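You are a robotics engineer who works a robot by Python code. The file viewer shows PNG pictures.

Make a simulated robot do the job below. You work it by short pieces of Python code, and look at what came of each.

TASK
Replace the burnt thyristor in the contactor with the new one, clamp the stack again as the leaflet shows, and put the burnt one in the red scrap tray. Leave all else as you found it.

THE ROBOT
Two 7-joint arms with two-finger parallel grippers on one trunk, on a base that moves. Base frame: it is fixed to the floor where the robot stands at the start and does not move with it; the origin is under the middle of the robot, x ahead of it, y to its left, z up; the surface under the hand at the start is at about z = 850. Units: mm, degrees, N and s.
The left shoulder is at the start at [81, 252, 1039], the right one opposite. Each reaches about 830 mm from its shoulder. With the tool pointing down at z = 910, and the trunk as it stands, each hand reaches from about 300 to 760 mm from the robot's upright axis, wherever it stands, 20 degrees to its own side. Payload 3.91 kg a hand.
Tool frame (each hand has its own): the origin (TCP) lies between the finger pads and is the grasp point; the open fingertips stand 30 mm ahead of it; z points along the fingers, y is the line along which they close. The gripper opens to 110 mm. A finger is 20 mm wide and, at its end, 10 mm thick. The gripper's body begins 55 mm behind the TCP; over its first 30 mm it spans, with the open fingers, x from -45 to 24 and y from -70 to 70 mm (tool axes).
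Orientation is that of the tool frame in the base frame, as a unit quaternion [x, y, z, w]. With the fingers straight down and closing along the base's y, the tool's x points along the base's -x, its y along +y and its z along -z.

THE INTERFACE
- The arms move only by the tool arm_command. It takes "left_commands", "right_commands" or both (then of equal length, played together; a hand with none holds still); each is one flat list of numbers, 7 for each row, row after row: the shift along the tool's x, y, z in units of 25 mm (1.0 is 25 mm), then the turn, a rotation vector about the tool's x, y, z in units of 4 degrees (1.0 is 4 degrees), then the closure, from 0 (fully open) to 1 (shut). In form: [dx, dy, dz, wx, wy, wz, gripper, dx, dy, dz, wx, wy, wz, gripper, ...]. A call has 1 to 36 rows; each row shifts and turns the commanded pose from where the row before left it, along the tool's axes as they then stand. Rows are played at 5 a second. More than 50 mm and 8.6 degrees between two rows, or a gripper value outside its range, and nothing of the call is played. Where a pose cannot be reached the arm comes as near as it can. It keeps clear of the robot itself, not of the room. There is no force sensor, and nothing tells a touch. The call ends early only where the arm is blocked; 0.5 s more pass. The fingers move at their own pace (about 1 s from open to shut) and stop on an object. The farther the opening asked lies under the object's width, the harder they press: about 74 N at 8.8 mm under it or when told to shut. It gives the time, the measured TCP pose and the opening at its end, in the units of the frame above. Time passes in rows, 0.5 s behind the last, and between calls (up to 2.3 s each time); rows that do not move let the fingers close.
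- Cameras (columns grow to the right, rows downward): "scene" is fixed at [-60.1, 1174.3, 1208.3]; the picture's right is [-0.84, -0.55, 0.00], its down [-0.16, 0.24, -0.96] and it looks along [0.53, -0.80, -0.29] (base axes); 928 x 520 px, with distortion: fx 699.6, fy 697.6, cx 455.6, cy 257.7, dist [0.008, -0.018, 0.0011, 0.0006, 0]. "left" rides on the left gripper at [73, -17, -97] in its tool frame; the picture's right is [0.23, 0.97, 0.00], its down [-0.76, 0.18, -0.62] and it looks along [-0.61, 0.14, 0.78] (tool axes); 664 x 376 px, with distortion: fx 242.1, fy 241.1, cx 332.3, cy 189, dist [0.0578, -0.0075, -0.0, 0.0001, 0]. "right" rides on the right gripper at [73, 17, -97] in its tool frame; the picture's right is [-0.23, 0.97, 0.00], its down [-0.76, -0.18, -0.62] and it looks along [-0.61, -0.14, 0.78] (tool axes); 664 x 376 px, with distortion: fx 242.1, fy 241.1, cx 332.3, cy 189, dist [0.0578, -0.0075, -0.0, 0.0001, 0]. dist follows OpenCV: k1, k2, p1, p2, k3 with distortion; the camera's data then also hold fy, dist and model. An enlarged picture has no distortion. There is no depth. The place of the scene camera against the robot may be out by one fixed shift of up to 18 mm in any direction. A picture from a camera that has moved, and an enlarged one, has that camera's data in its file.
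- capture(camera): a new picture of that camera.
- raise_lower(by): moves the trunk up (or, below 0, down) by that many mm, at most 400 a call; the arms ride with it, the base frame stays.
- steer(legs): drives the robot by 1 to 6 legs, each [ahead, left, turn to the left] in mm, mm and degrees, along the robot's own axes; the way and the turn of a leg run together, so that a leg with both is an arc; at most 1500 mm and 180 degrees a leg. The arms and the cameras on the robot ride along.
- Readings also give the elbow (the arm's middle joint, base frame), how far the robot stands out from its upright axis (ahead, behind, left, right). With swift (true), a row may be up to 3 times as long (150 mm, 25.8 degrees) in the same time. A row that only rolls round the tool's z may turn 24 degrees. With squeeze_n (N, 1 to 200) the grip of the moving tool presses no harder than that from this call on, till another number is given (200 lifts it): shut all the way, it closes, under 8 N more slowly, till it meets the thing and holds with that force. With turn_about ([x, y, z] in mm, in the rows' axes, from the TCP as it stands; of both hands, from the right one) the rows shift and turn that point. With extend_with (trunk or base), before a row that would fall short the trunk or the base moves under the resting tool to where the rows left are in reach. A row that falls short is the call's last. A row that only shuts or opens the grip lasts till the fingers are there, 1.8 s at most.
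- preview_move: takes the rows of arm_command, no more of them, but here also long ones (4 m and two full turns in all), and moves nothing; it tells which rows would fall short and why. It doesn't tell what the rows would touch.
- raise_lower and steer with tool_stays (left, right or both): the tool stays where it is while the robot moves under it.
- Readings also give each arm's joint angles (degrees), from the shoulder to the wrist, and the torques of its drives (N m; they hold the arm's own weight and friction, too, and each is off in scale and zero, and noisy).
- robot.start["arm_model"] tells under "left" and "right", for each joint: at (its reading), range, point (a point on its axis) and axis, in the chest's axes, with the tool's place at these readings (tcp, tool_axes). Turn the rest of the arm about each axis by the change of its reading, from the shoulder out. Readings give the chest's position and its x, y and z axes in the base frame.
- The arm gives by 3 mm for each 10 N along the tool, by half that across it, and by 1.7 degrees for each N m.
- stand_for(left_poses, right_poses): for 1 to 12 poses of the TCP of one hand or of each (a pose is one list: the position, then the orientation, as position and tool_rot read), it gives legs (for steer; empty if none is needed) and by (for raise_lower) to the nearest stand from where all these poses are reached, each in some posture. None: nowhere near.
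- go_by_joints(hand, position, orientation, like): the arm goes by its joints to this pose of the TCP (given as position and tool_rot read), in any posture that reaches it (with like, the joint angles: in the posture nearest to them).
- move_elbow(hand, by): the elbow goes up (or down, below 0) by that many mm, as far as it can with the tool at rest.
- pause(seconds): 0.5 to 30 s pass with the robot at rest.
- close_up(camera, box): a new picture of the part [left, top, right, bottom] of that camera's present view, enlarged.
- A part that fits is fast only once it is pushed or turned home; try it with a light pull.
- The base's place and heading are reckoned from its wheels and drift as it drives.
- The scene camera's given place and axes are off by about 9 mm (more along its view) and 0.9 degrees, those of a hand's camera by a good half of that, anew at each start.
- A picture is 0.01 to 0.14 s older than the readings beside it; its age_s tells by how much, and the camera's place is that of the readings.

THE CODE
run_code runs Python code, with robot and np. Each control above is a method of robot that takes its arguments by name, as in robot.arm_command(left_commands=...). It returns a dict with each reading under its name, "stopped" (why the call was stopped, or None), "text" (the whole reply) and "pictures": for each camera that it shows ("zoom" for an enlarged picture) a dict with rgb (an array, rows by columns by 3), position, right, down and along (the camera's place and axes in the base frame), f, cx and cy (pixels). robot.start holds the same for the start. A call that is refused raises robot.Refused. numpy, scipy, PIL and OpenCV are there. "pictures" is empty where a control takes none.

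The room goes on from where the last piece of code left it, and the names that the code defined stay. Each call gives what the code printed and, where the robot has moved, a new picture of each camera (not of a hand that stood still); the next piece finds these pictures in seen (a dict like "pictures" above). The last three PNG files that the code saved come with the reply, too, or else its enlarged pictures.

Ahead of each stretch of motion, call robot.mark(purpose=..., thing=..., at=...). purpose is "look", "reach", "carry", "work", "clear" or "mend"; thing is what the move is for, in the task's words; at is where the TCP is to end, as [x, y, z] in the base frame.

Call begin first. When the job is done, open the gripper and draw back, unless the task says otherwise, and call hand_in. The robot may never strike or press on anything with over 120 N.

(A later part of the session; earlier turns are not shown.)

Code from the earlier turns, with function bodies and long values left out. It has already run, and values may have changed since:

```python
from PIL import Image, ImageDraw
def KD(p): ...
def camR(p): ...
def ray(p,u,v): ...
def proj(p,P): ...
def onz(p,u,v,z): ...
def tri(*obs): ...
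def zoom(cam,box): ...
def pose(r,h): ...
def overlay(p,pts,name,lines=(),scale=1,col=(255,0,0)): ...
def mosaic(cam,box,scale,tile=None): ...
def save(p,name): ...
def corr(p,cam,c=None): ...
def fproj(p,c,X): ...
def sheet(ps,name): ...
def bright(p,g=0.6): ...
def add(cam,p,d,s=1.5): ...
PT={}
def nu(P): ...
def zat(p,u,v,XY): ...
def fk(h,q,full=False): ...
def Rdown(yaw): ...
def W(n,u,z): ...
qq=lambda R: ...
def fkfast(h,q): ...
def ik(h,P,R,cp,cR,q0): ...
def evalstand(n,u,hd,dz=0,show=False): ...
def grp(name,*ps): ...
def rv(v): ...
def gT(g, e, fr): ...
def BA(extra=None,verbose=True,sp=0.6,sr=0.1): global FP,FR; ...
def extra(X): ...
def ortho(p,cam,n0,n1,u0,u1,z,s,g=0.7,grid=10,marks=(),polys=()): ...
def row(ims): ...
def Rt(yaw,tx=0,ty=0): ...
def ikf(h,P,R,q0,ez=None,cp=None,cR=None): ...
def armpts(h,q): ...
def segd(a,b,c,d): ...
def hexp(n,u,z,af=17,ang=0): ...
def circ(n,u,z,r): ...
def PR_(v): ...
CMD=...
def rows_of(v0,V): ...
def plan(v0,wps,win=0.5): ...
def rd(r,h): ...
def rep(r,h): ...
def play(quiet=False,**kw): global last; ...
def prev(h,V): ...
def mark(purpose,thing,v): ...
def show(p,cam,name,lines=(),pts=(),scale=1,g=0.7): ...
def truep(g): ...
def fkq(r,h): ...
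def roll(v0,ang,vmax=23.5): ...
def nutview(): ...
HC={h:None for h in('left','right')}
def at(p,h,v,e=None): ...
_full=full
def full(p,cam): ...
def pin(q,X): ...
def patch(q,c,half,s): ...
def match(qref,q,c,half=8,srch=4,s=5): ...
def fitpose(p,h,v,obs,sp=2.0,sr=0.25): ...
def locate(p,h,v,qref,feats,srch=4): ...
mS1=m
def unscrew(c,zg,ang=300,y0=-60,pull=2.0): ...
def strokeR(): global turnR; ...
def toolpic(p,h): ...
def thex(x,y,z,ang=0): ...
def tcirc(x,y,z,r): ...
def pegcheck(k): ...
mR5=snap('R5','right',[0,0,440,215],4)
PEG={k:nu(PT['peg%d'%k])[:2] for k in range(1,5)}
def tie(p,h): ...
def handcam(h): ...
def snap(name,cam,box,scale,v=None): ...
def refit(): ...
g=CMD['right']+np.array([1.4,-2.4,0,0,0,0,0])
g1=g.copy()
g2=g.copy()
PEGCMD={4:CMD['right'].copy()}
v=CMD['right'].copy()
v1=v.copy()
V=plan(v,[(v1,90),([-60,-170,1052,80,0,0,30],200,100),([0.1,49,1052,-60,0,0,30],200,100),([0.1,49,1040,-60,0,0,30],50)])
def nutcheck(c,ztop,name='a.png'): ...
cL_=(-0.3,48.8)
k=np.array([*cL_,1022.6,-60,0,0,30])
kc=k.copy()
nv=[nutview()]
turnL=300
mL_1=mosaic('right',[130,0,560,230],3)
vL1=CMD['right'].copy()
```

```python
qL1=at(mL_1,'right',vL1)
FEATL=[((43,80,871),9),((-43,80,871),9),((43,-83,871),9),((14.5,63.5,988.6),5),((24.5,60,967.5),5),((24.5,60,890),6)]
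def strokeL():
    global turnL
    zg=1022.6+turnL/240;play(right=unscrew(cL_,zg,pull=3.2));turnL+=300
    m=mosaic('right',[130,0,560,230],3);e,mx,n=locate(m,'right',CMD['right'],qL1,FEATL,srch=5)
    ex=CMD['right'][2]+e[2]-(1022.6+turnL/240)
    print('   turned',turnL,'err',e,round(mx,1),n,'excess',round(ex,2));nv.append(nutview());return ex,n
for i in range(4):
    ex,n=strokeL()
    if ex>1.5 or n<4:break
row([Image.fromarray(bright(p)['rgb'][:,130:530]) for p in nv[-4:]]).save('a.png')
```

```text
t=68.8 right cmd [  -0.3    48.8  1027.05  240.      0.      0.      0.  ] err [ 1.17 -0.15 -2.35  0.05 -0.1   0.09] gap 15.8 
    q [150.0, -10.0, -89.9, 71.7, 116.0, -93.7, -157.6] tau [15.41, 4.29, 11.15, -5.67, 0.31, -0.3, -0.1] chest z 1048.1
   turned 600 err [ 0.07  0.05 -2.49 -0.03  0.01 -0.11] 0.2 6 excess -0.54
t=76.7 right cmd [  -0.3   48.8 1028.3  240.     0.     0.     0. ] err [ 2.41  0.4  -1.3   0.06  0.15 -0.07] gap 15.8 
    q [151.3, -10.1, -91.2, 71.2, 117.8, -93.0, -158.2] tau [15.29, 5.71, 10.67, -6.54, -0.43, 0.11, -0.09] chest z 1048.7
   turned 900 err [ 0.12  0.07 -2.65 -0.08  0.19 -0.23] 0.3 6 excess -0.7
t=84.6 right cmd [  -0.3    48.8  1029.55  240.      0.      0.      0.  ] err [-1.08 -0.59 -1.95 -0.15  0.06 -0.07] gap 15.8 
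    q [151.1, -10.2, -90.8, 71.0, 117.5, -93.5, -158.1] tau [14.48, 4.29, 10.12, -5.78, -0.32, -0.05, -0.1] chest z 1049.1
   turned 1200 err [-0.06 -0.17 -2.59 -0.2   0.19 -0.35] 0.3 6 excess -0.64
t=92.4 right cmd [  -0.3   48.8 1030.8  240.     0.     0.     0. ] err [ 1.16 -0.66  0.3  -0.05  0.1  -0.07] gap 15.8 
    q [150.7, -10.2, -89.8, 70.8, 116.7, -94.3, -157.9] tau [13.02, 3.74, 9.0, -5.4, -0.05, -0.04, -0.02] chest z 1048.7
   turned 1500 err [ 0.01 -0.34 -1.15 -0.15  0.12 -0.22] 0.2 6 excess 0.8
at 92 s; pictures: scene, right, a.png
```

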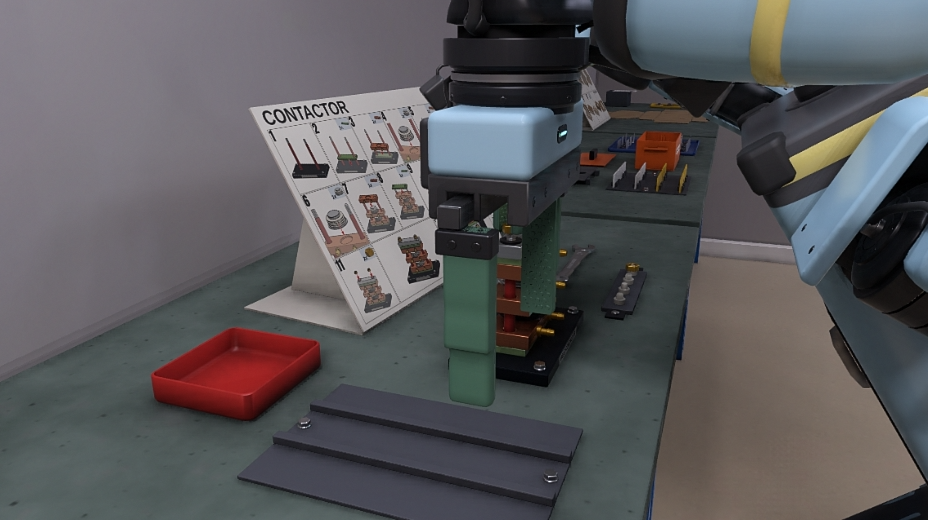

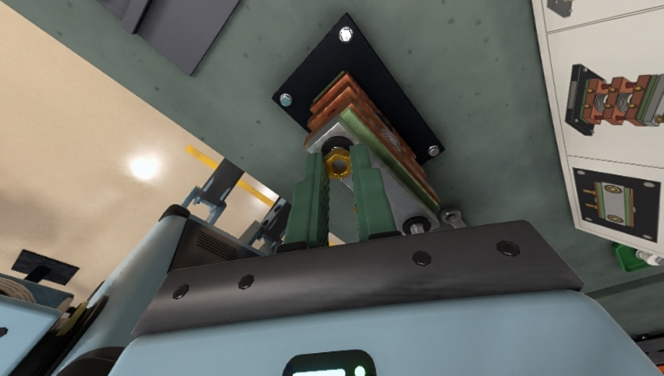

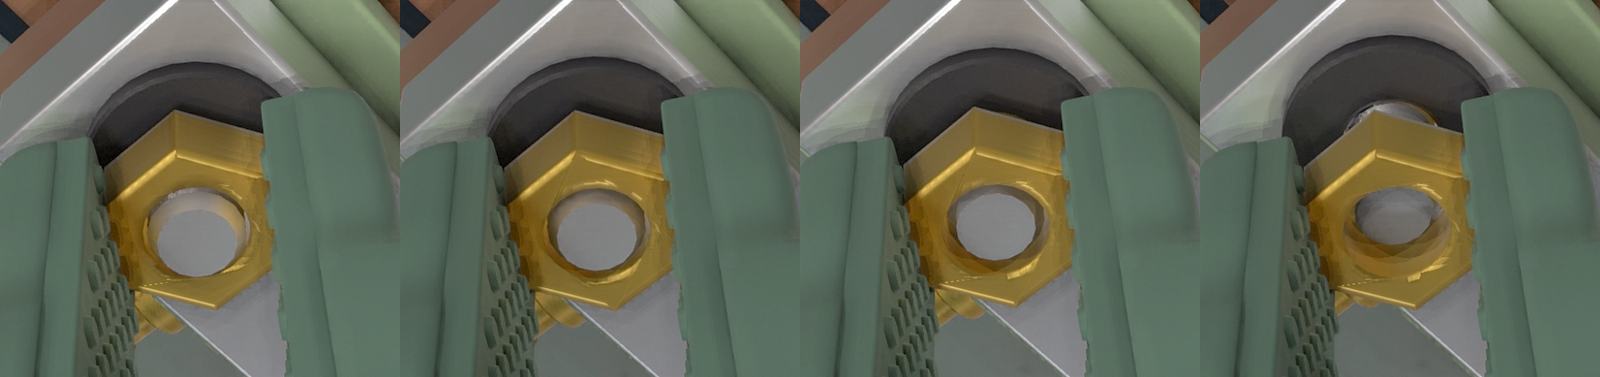

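```python
v=CMD['right'];c=PEGCMD[4][:2]+PEG[3]-PEG[4]+np.array([-0.5,0]);g=np.array([*c,906,180,0,0,0])
mark('carry','left nut',[*c,894])
V=plan(v,[([v[0],v[1],1054,240,0,0,0],45),([-65,-130,1045,212,0,0,0],200),([*c,930,180,0,0,0],200),(g,60)])
r=play(right=V)
def pegcheck(k,nut=(0,0,31),shape='nut',e=None):
    zh=zoom('right',[275,100,405,190]);zs=zoom('scene',[595,245,665,315]);L=[]
    for j in PEG:
        c=PEG[j];L+=[circ(*c,869.45,3.5),circ(*c,862.7,7.5),circ(*c,856,7.5)]
    qh=at(zh,'right',CMD['right'],e);t,Rc=HC['right'];R_=np.array([qh['right'],qh['down'],qh['along']]).T@Rc;P_=qh['position']-R_@t
    L2=[P_+thex(*nut)@R_.T] if shape=='nut' else [P_+tcirc(*nut,12)@R_.T]
    a=overlay(bright(qh),[],None,lines=L+L2,scale=2);b=overlay(bright(full(zs,'scene')),[],None,lines=L[3*k-3:3*k]+L2,scale=1.3)
    sheet([a,b],'a.png');return zh,zs
qP=_full(mR5,'right');tie(qP,'right');qP=_full(qP,'right');qP['done']=True
FEATP=[((*PEG[1],866),7),((*PEG[2],866),7),((*PEG[3],866),7),((-89,-124.5,856.5),6),((-89,-317,856.5),6),((-43,-83,871),8),((-72,-138,856),5),((-72,-303,856),5)]
def pegloc(skip=()):
    m=mosaic('right',[0,60,520,230],3);e,mx,n=locate(m,'right',CMD['right'],qP,[f for i,f in enumerate(FEATP) if i+1 not in skip],srch=5);print('hand err',e,mx,n);return e
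e=pegloc((3,));zh,zs=pegcheck(3,(0.3,0,31.5),e=e)
```

```text
t=96.1 right cmd [ -87.86 -243.73  906.    180.      0.      0.      0.  ] err [ 0.45  0.36 -0.3  -0.23  0.02  0.15] gap 15.8 
    q [143.8, 44.2, -98.8, 137.2, 103.9, -83.4, -89.2] tau [10.04, -1.45, 8.61, -3.88, -0.14, -0.02, -0.06] chest z 1050.9
hand err [ 0.23  1.48 -0.35 -0.63  0.12  0.51] 2.499078240451432 7
at 96 s; pictures: scene, right, a.png
```

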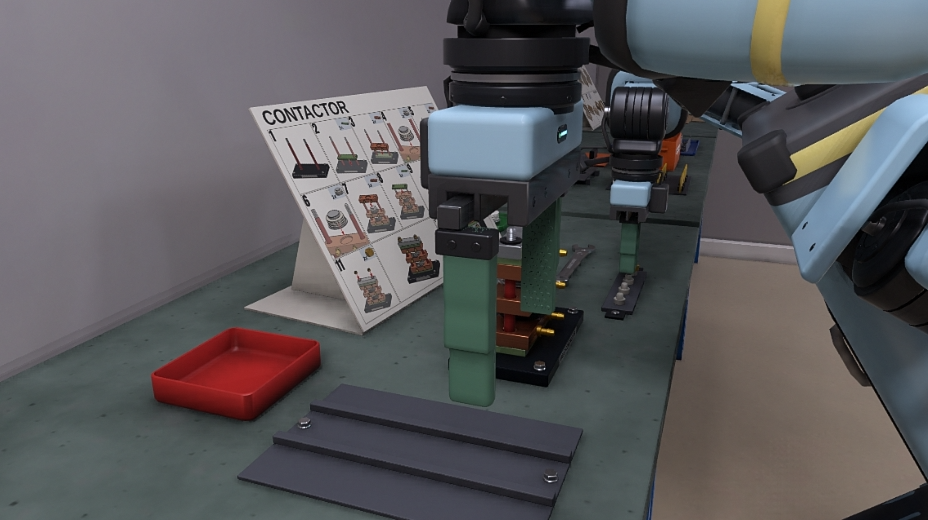

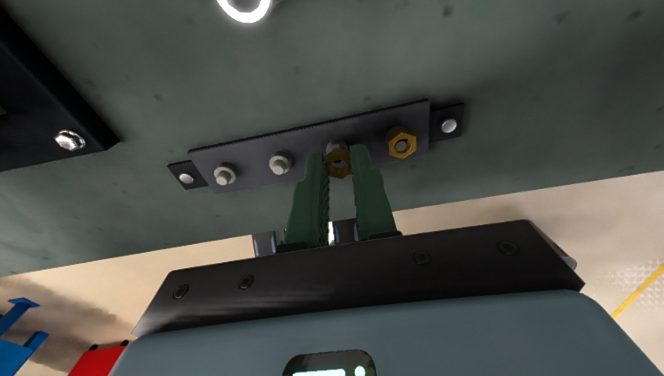

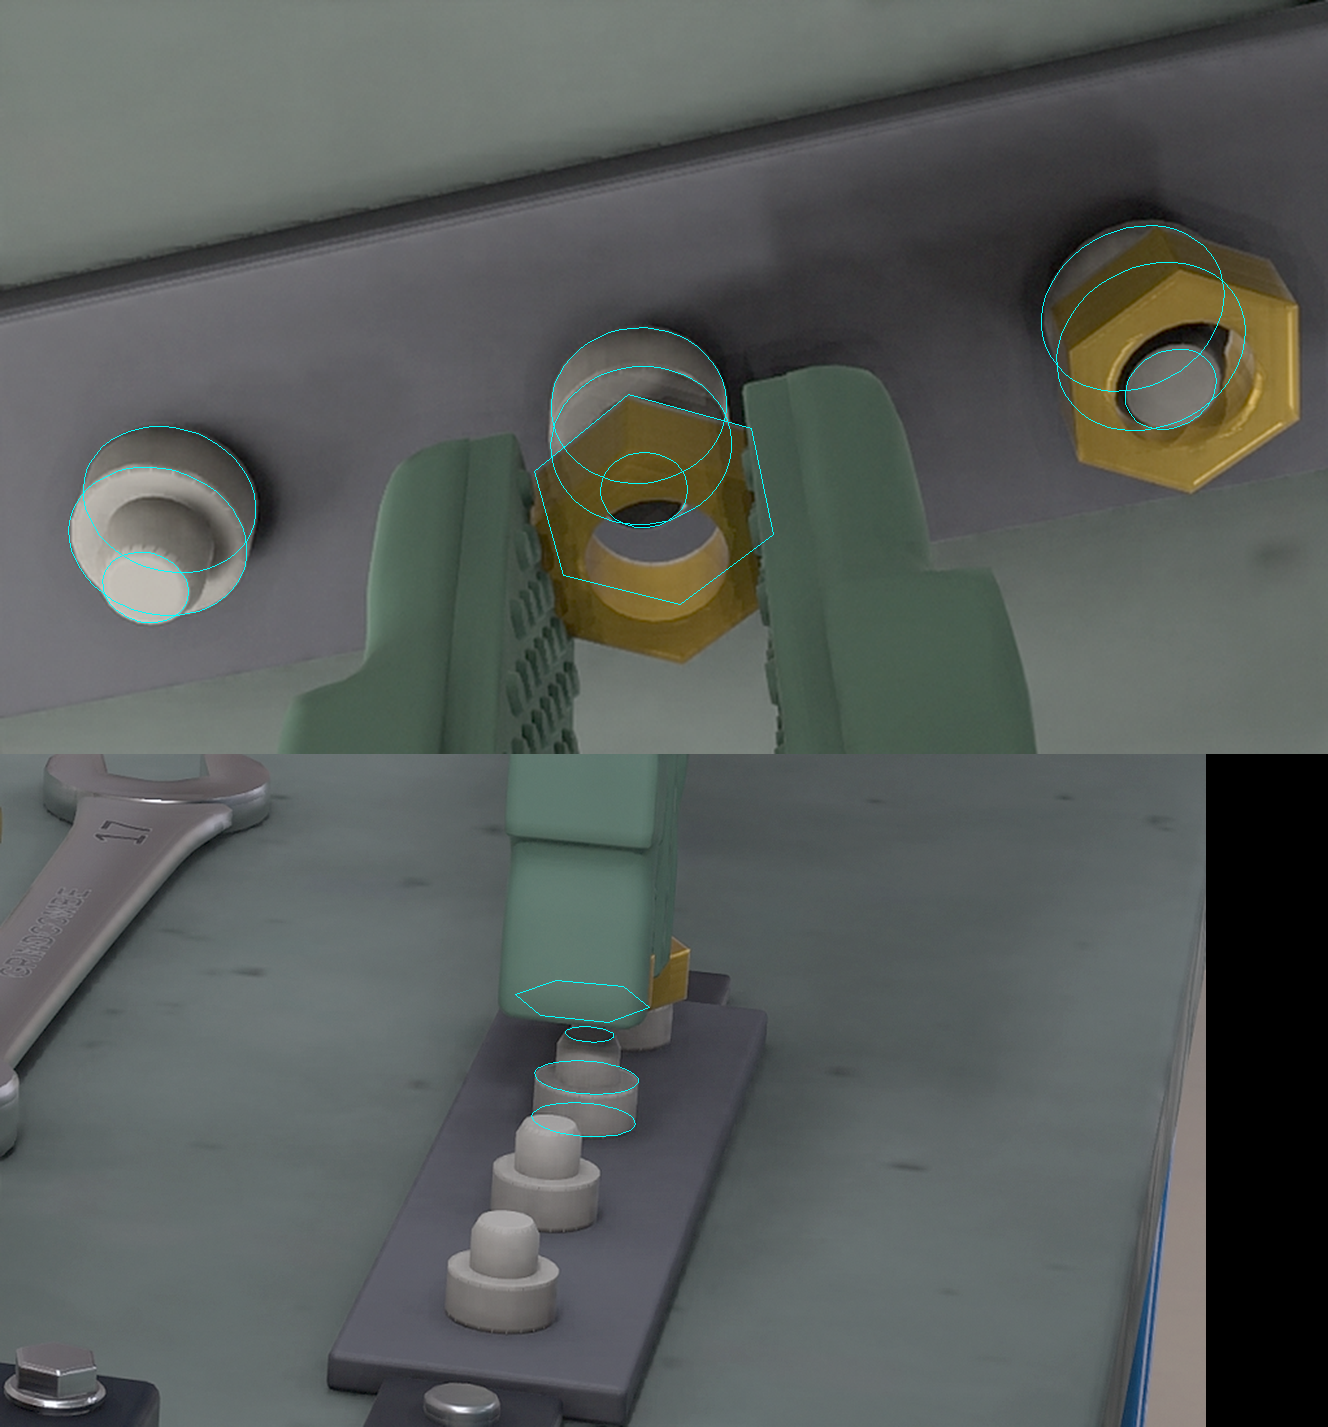

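```python
g=CMD['right']+np.array([-0.6,0.9,0,0,0,0,0]);g1=g.copy();g1[2]=903.5;g2=g.copy();g2[2]=894.5
r=play(right=plan(CMD['right'],[(g1,15),(g2,18)],0.3))
e=pegloc((3,));zh,zs=pegcheck(3,(0.3,0,31.5),e=e)
```

```text
t=97.4 right cmd [ -88.46 -242.83  894.5   180.      0.      0.      0.  ] err [-0.52 -0.72  1.1  -0.11  0.01  0.15] gap 15.8 
    q [142.4, 44.0, -99.7, 137.6, 101.9, -82.7, -88.5] tau [9.86, -2.39, 8.5, -3.87, -0.1, -0.08, -0.08] chest z 1050.8
hand err [-0.1   0.72 -0.26 -0.23  0.12  0.33] 2.9557923148887695 6
at 97 s; pictures: scene, right, a.png
```

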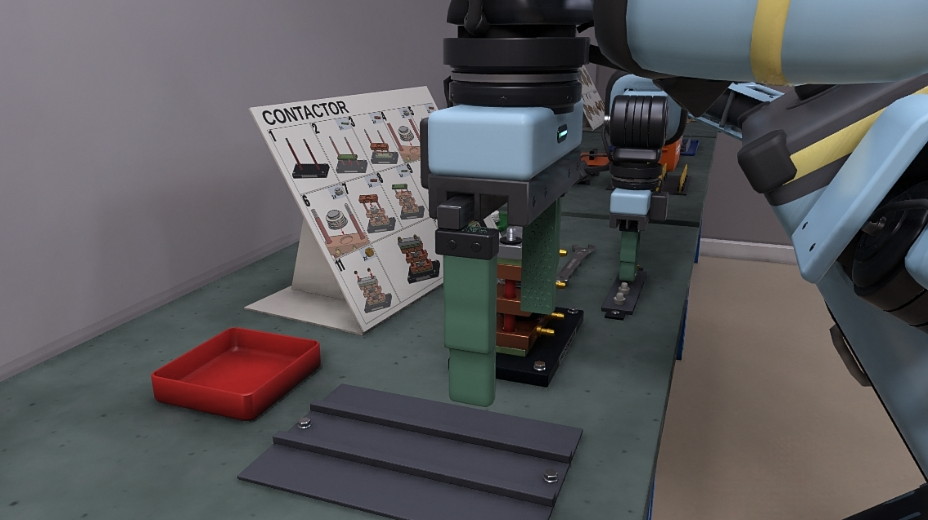

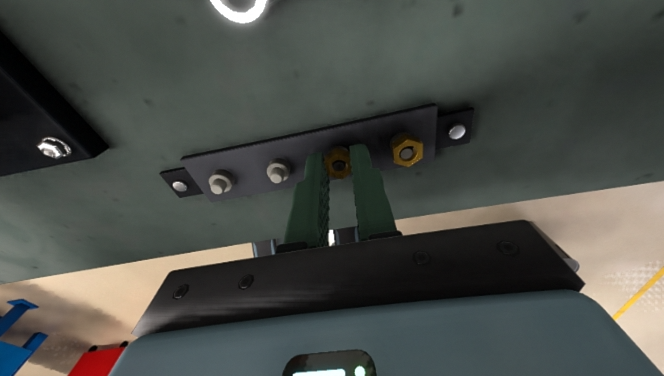

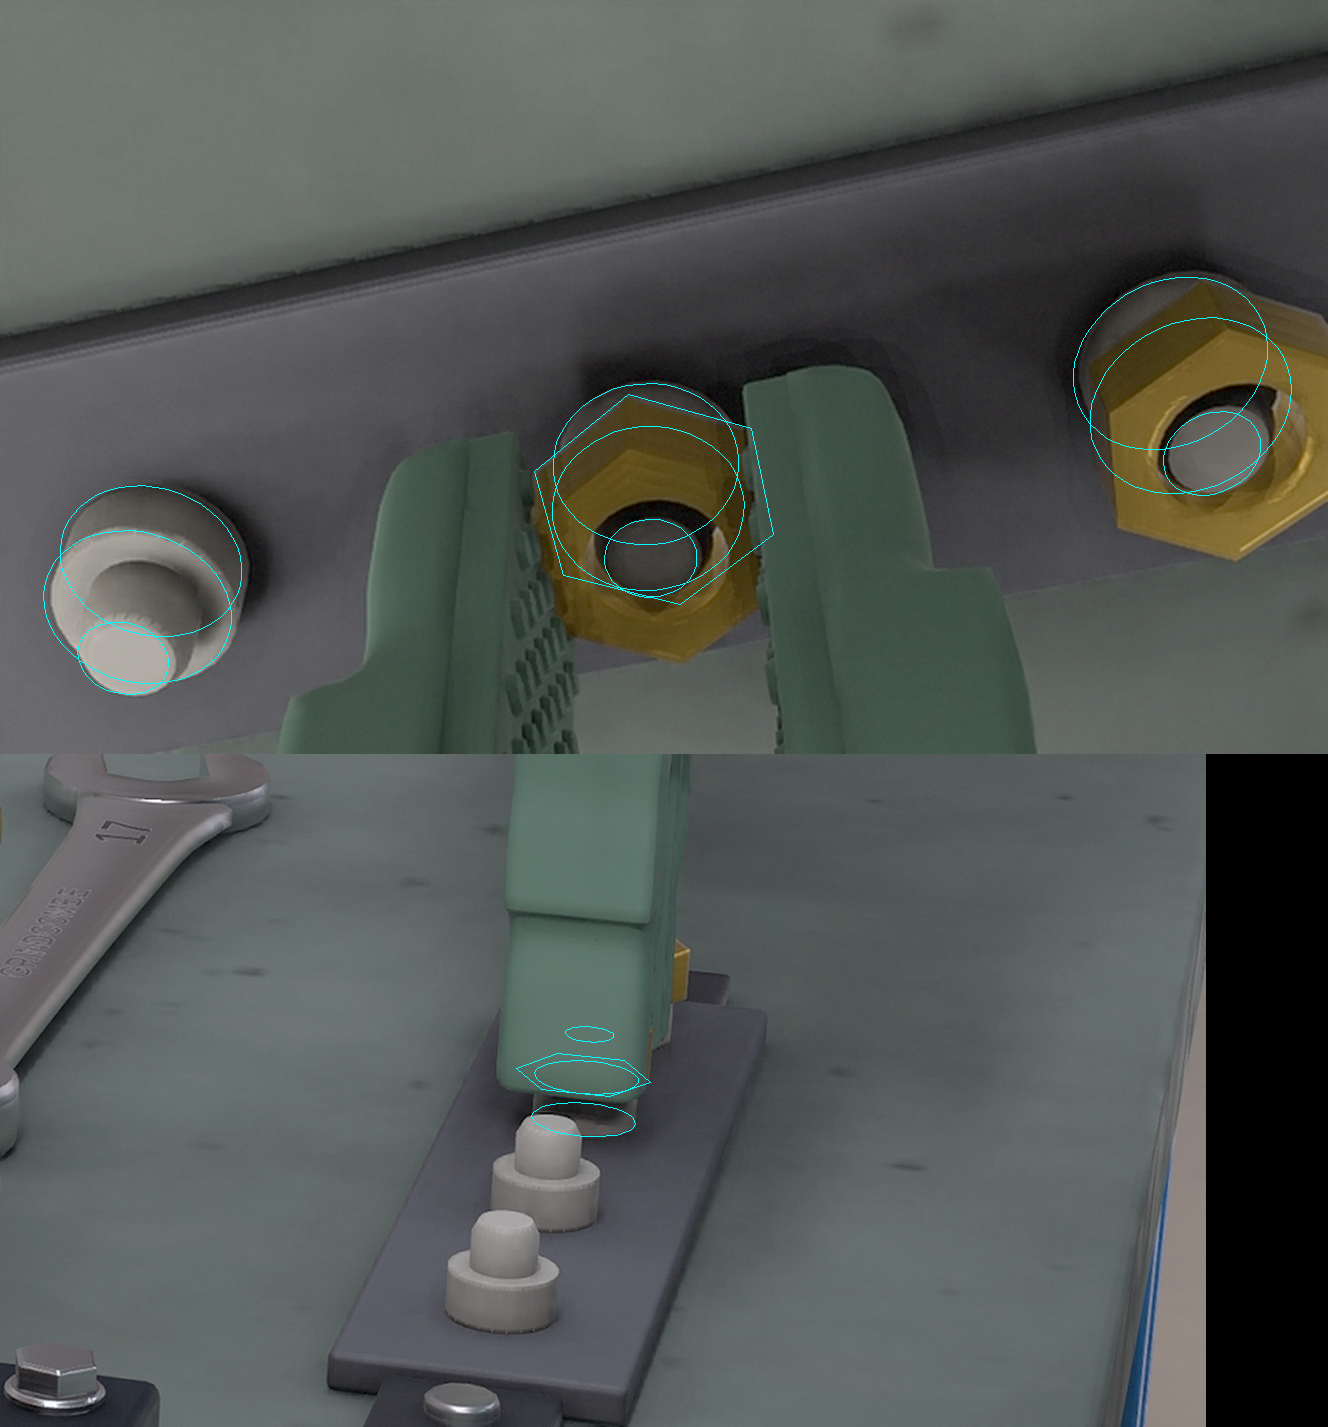

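```python
PEGCMD[3]=CMD['right'].copy()
v=CMD['right'].copy();v[6]=27;v1=v.copy();v1[2]=925
mark('clear','left nut',v1)
play(right=[v],quiet=True)
mark('reach','right washer',[0,-51,1018.5])
V=plan(v,[(v1,90),([-55,-135,1052,180,0,0,34],200),([0,-51,1050,180,0,0,34],150),([0,-51,1030,180,0,0,34],50)]);print(len(V))
r=play(right=V)
mR6=snap('R6','right',[0,0,520,230],3);save(bright(mR6),'b.png')
print({n:pin(at(mR6,'right',CMD['right']),PT[n]).round(0) for n in ('rodL','rodR','barNL','barFL','barNR','bFL','bNL','peg1','peg2','pbolt1')})
zh=zoom('right',[300,120,380,185]);c=(0.15,-51.3);vW=CMD['right'].copy()
overlay(bright(at(zh,'right',CMD['right'])),[],'a.png',lines=[circ(*c,991.2,12),circ(*c,988.6,12),circ(*c,1003.3,3.8)],scale=1.5)
```

```text
14
t=101.1 right cmd [   0.  -51. 1030.  180.    0.    0.   34.] err [ 0.51  0.46  2.8  -0.34  0.04  0.15] gap 34.1 
    q [151.3, 7.2, -90.5, 90.3, 117.5, -93.1, -96.6] tau [13.06, 2.21, 9.8, -5.28, -0.1, -0.01, -0.02] chest z 1049.4
{'rodL': array([556., 559.]), 'rodR': array([978., 478.]), 'barNL': array([559., 577.]), 'barFL': array([490., 487.]), 'barNR': array([1053.,  482.]), 'bFL': array([565., 237.]), 'bNL': array([680., 450.]), 'peg1': array([1267.,  431.]), 'peg2': array([1373.,  411.]), 'pbolt1': array([1176.,  431.])}
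at 101 s; pictures: scene, right, b.png, a.png
```

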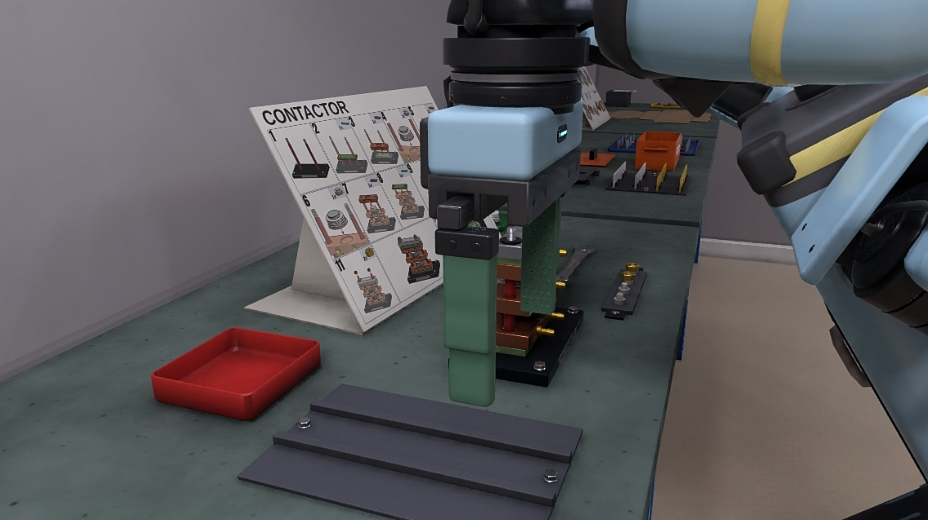

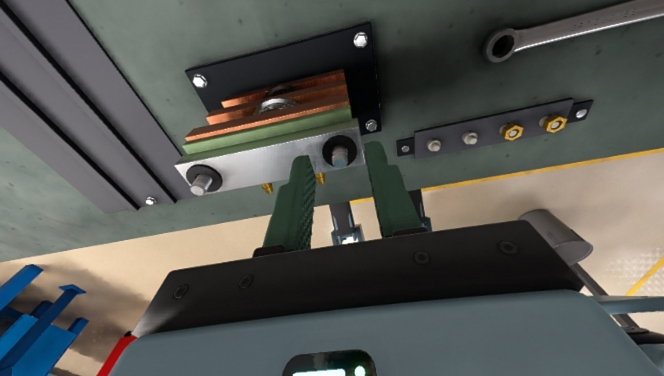

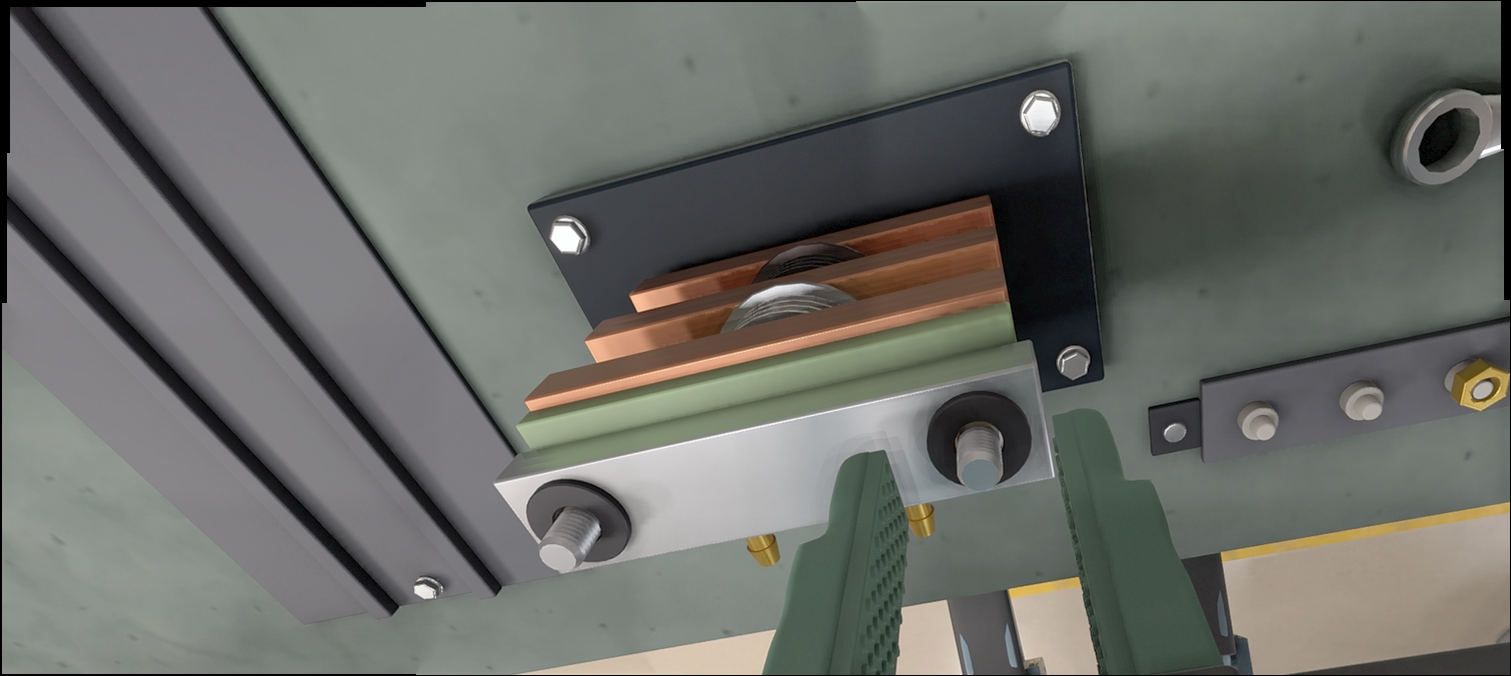

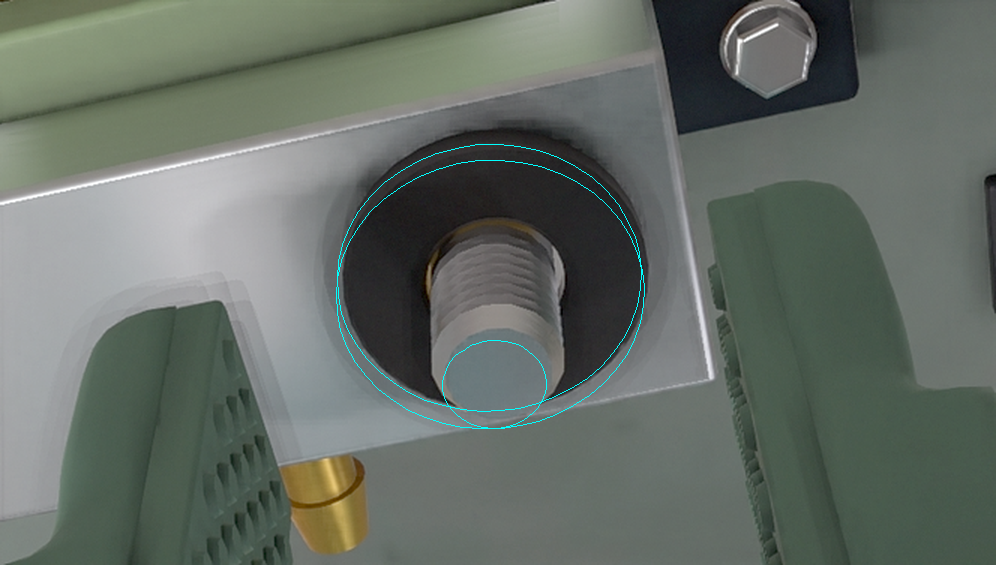

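```python
add('right',mR6,dict(rodL=(558,558),rodR=(980,472),barFL=(495,484),barNR=(1054,476),bFL=(568,237),bNR=(1073,364),peg1=(1267,428),peg2=(1373,408),pbolt1=(1175,433),nbolt=(425,589),bFR=(1040,115)))
add('right',mS1,dict(bFR=(763,272)))
refit()
print(nu(PT['barFL']),nu(PT['bFR']))
zh['grp']='R6';tie(zh,'right');c=nu(PT['rodR'])[:2];zb_=PT['barNR'][2]
overlay(bright(_full(zh,'right'),0.5),[],'a.png',lines=[circ(*c,zb_+2.6,12),circ(*c,zb_+0.1,12),circ(*c,1003.3,3.8)],scale=1.5)
```

```text
scene None faBL [-2.73 -0.29]
   right R1 rodR [0.75 3.56]
   right R6 pbolt1 [ 0.82 -3.64]
cost 70.88942003816263 n 441 finger [-0.12  0.91 -0.04] frame [-0.97  2.77 -0.24]
{'left': array([ 1.56, -1.11,  5.39,  0.2 , -0.48,  0.07]), 'right': array([ -5.52,  -2.86, -11.27,  -0.1 ,  -0.44,   0.16]), 'scene': array([-14.13,  11.88,   9.1 ,   0.56,   0.04,  -0.42])}
{'L0': array([-0.08,  0.26, -0.58,  0.01,  0.05,  0.03]), 'R0': array([ 0.07, -0.24, -0.8 , -0.01, -0.01, -0.04]), 'L1': array([-0.04,  0.08, -0.55, -0.01, -0.07, -0.01]), 'R1': array([ 0.38, -0.95,  0.92, -0.01, -0.07,  0.15]), 'R2': array([ 0.33,  0.26,  0.74, -0.07,  0.07, -0.05]), 'R3': array([ 0.14, -0.74,  0.18, -0.3 ,  0.1 , -0.15]), 'R4': array([-0.05, -0.02,  0.47,  0.14, -0.11,  0.06]), 'R5': array([-0.43,  1.61, -0.17, -0.18,  0.06,  0.03]), 'R6': array([-0.4 ,  0.04, -0.07, -0.1 , -0.04, -0.05])}
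rodL [   0.2    48.82 1002.9 ]
rodR [   0.27  -51.35 1002.79]
peg1 [ -88.8  -158.04  869.46]
peg2 [ -88.84 -199.64  869.45]
peg3 [ -88.81 -241.68  869.4 ]
peg4 [ -88.94 -283.4   869.49]
barNR [-14.07 -67.02 988.38]
L0 [  24.28  -37.91 1060.92]; R0 [  24.52 -464.03 1061.  ]; L1 [ -99.97  389.38 1061.65]; R1 [  -8.21  -27.92 1060.82]; R2 [   0.45  -49.99 1042.94]; R3 [  -0.29  -51.3  1023.48]; R4 [   0.38  -50.86 1024.67]; R5 [ -89.21 -281.2   907.73]; R6 [  -0.13  -50.65 1031.33]; [ 14.47  63.95 988.43] [ 43.25 -83.77 872.05]
at 101 s; pictures: a.png
```

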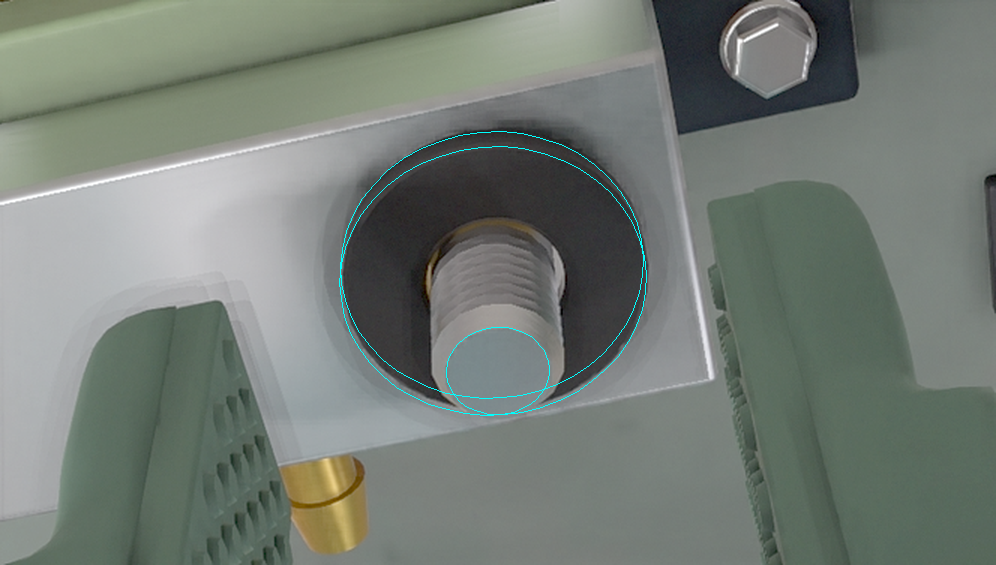

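```python
k=np.array([0.4,-51.7,1016.9,180,0,0,32]);kc=k.copy();kc[6]=0
r=play(right=np.vstack([plan(CMD['right'],[(k,25)],0.4),k,kc]),squeeze_n=40)
q6=_full(mR6,'right');q6['done']=True
FEAT6=[((43,80,871.5),8),((43,-83.7,871.5),8),((-43,-84,871.5),7),((14.5,63.9,988.4),4),((0,48.8,1002.9),4),((-88.8,-158,866),7),((-88.8,-124.5,856.5),6),((-93,248,859),8),((0.2,-51.3,1002.9),3.5),((54,-94,865),5),((54,91,865),5),((25,-62,890),4),((25,61,890),4)]
def stackloc():
    m=mosaic('right',[0,0,600,240],3);e,mx,n=locate(m,'right',CMD['right'],q6,FEAT6,srch=5);print('hand err',e,round(mx,1),n,'true',CMD['right'][:3]+e[:3]);return e
e=stackloc()
zh=zoom('right',[300,125,380,190]);save(bright(zh,0.5),'a.png')
```

```text
t=103.0 right cmd [   0.4  -51.7 1016.9  180.     0.     0.     0. ] err [ 1.11 -0.38  1.5   0.1  -0.13 -0.08] gap 23.0 
    q [150.3, 8.0, -91.9, 92.3, 116.5, -90.8, -95.9] tau [12.96, 1.5, 7.94, -5.37, -0.15, -0.46, -0.12] chest z 1050.8
hand err [-0.08 -0.22  0.94  0.24 -0.22 -0.22] 1.7 12 true [   0.32  -51.92 1017.84]
at 103 s; pictures: scene, right, a.png
```

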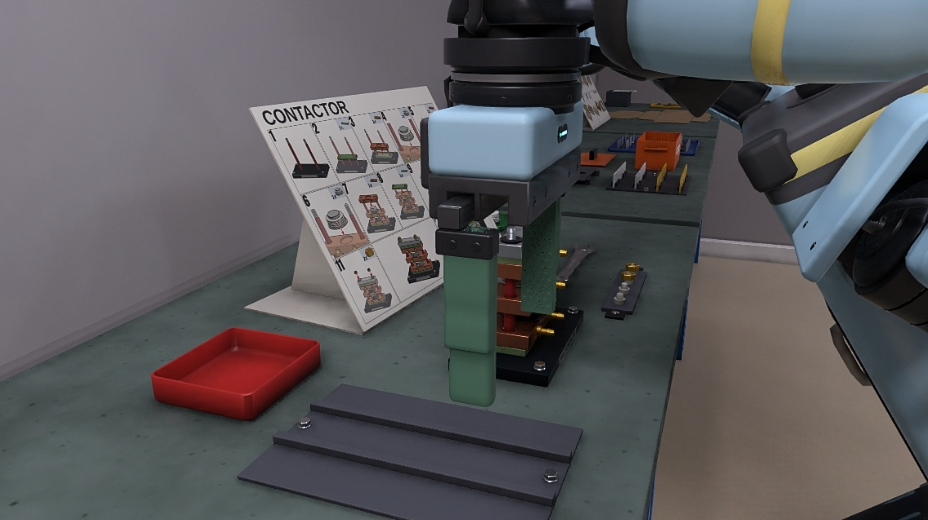

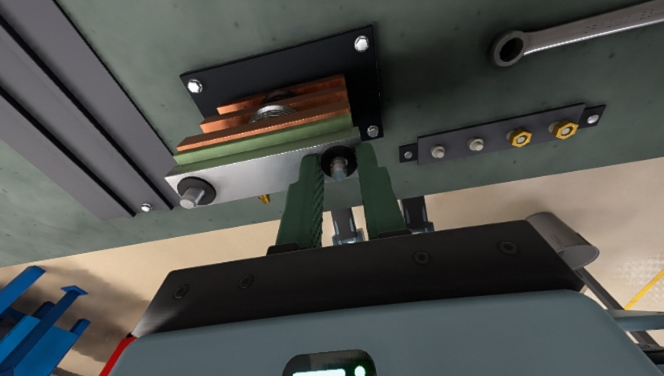

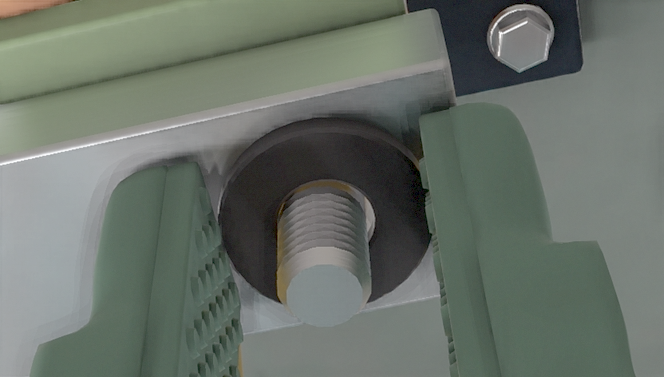

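```python
WCMD={'R':CMD['right'].copy()}
v=CMD['right'];c=np.array([-88.7,-200.4]);g=np.array([*c,904.5,180,0,0,0])
mark('carry','right washer',[*c,893])
V=plan(v,[([0.4,-51.4,1020,180,0,0,0],20),([0.4,-51.4,1050,180,0,0,0],40),([-65,-140,1035,180,0,0,0],180),([*c,930,180,0,0,0],180),(g,60)])
r=play(right=V)
e=pegloc((2,3));zh,zs=pegcheck(2,(0,0,27.5),'washer',e=e)
```

```text
t=106.5 right cmd [ -88.7 -200.4  904.5  180.     0.     0.     0. ] err [ 1.17 -0.17 -0.4  -0.23  0.02 -0.08] gap 23.0 
    q [144.4, 35.3, -98.5, 134.1, 104.8, -81.3, -83.7] tau [10.87, -0.91, 8.65, -4.14, -0.04, -0.03, 0.02] chest z 1048.4
hand err [-0.11 -0.64 -1.4  -0.12  0.11  0.17] 1.5360398079953934 4
at 107 s; pictures: scene, right, a.png
```

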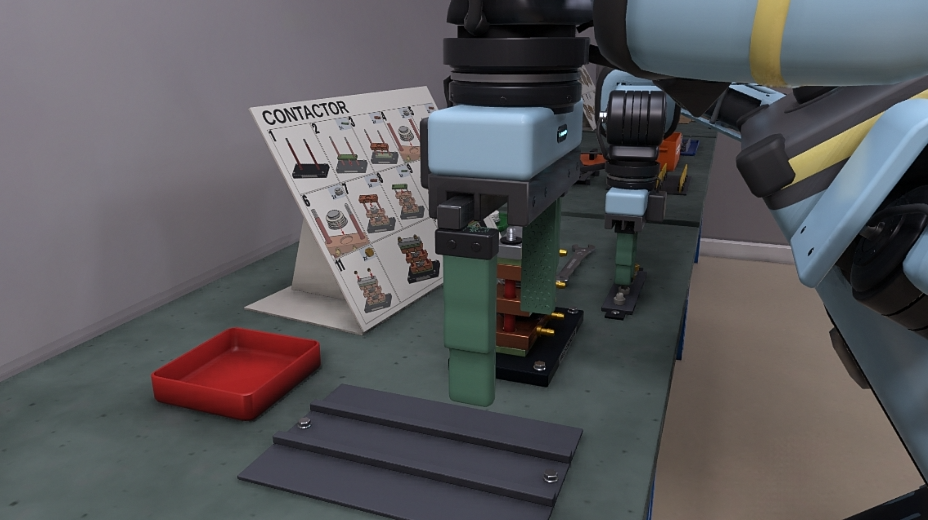

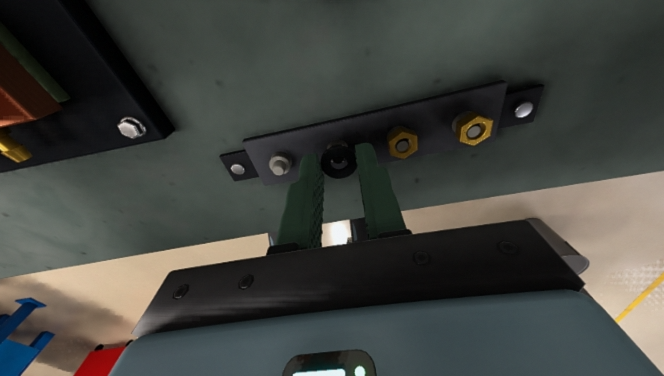

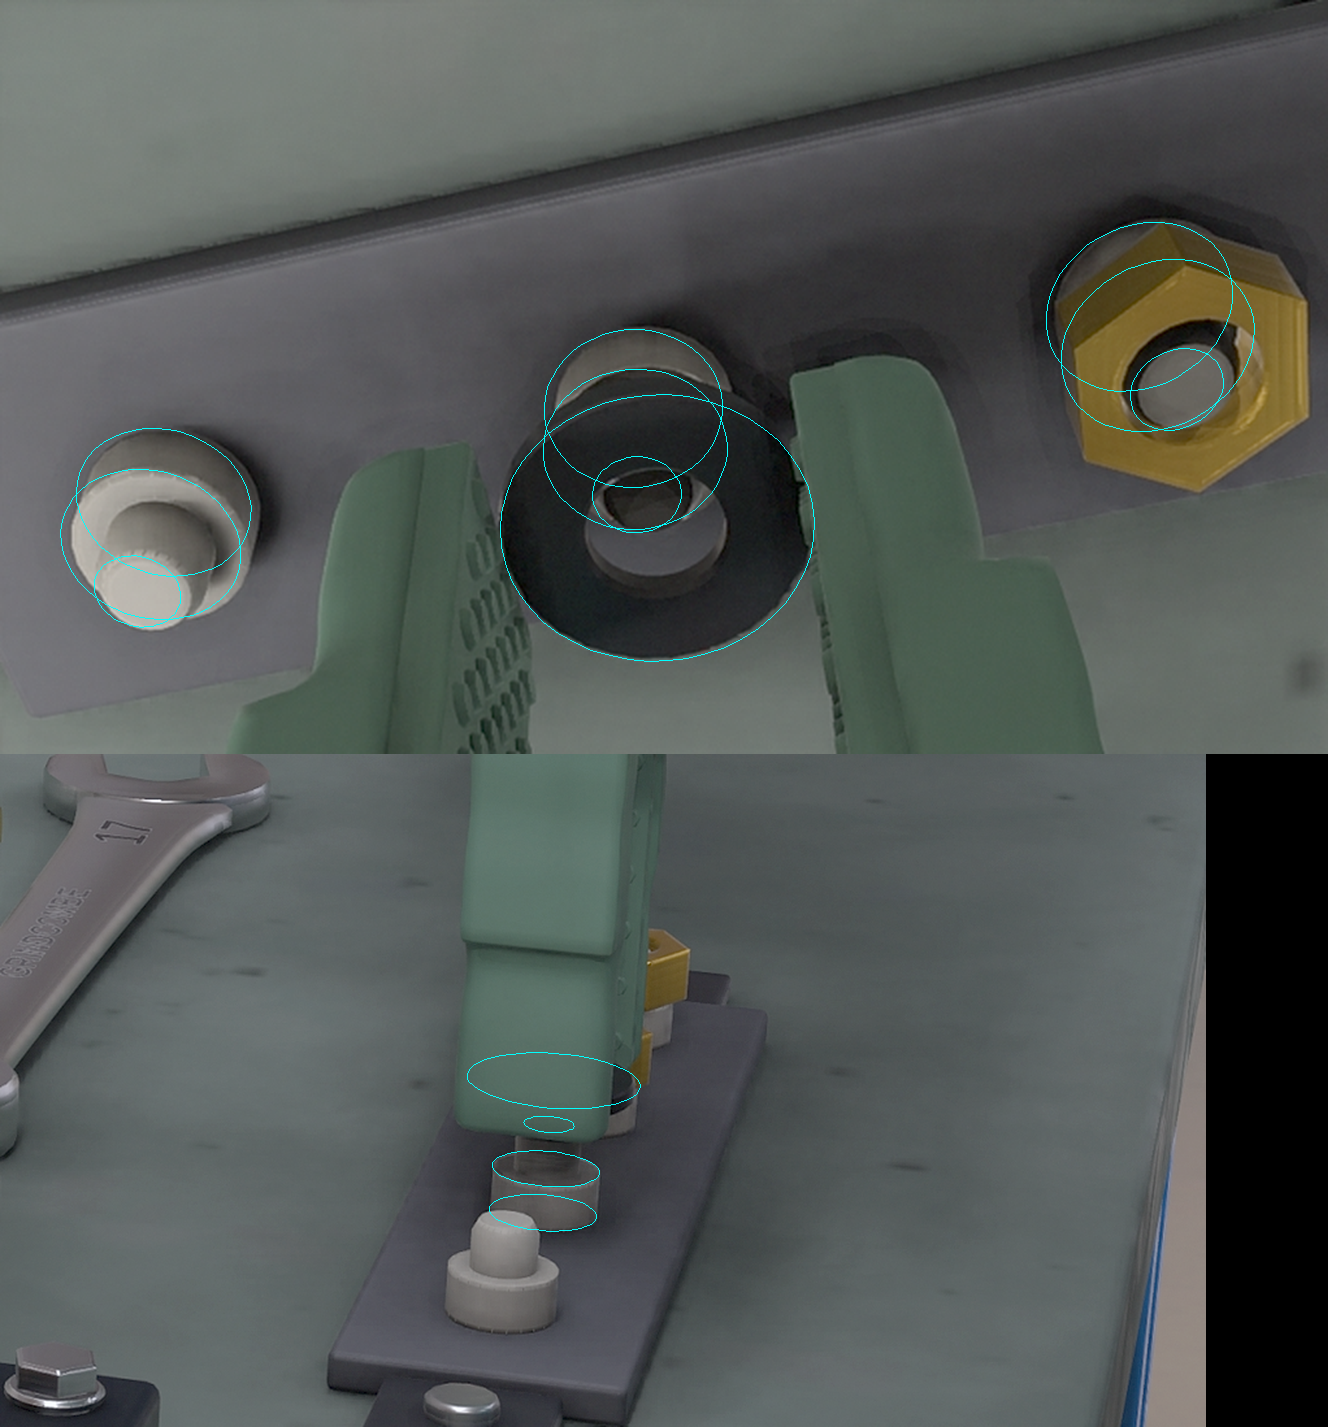

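```python
g=CMD['right']+np.array([0,0.6,0,0,0,0,0]);g1=g.copy();g1[2]=902.5;g2=g.copy();g2[2]=893.9
r=play(right=plan(CMD['right'],[(g1,15),(g2,16)],0.3))
zh,zs=pegcheck(2,(0,0,27.5),'washer',e=np.array([0,0.2,-1.2,0,0,0]))
```

```text
t=107.8 right cmd [ -88.7 -199.8  893.9  180.     0.     0.     0. ] err [-0.58 -0.39 -0.6  -0.11  0.01 -0.08] gap 23.0 
    q [144.2, 34.8, -100.2, 134.4, 103.3, -79.8, -83.2] tau [10.49, -1.29, 8.57, -3.47, -0.16, -0.01, -0.04] chest z 1048.0
at 108 s; pictures: scene, right, a.png
```

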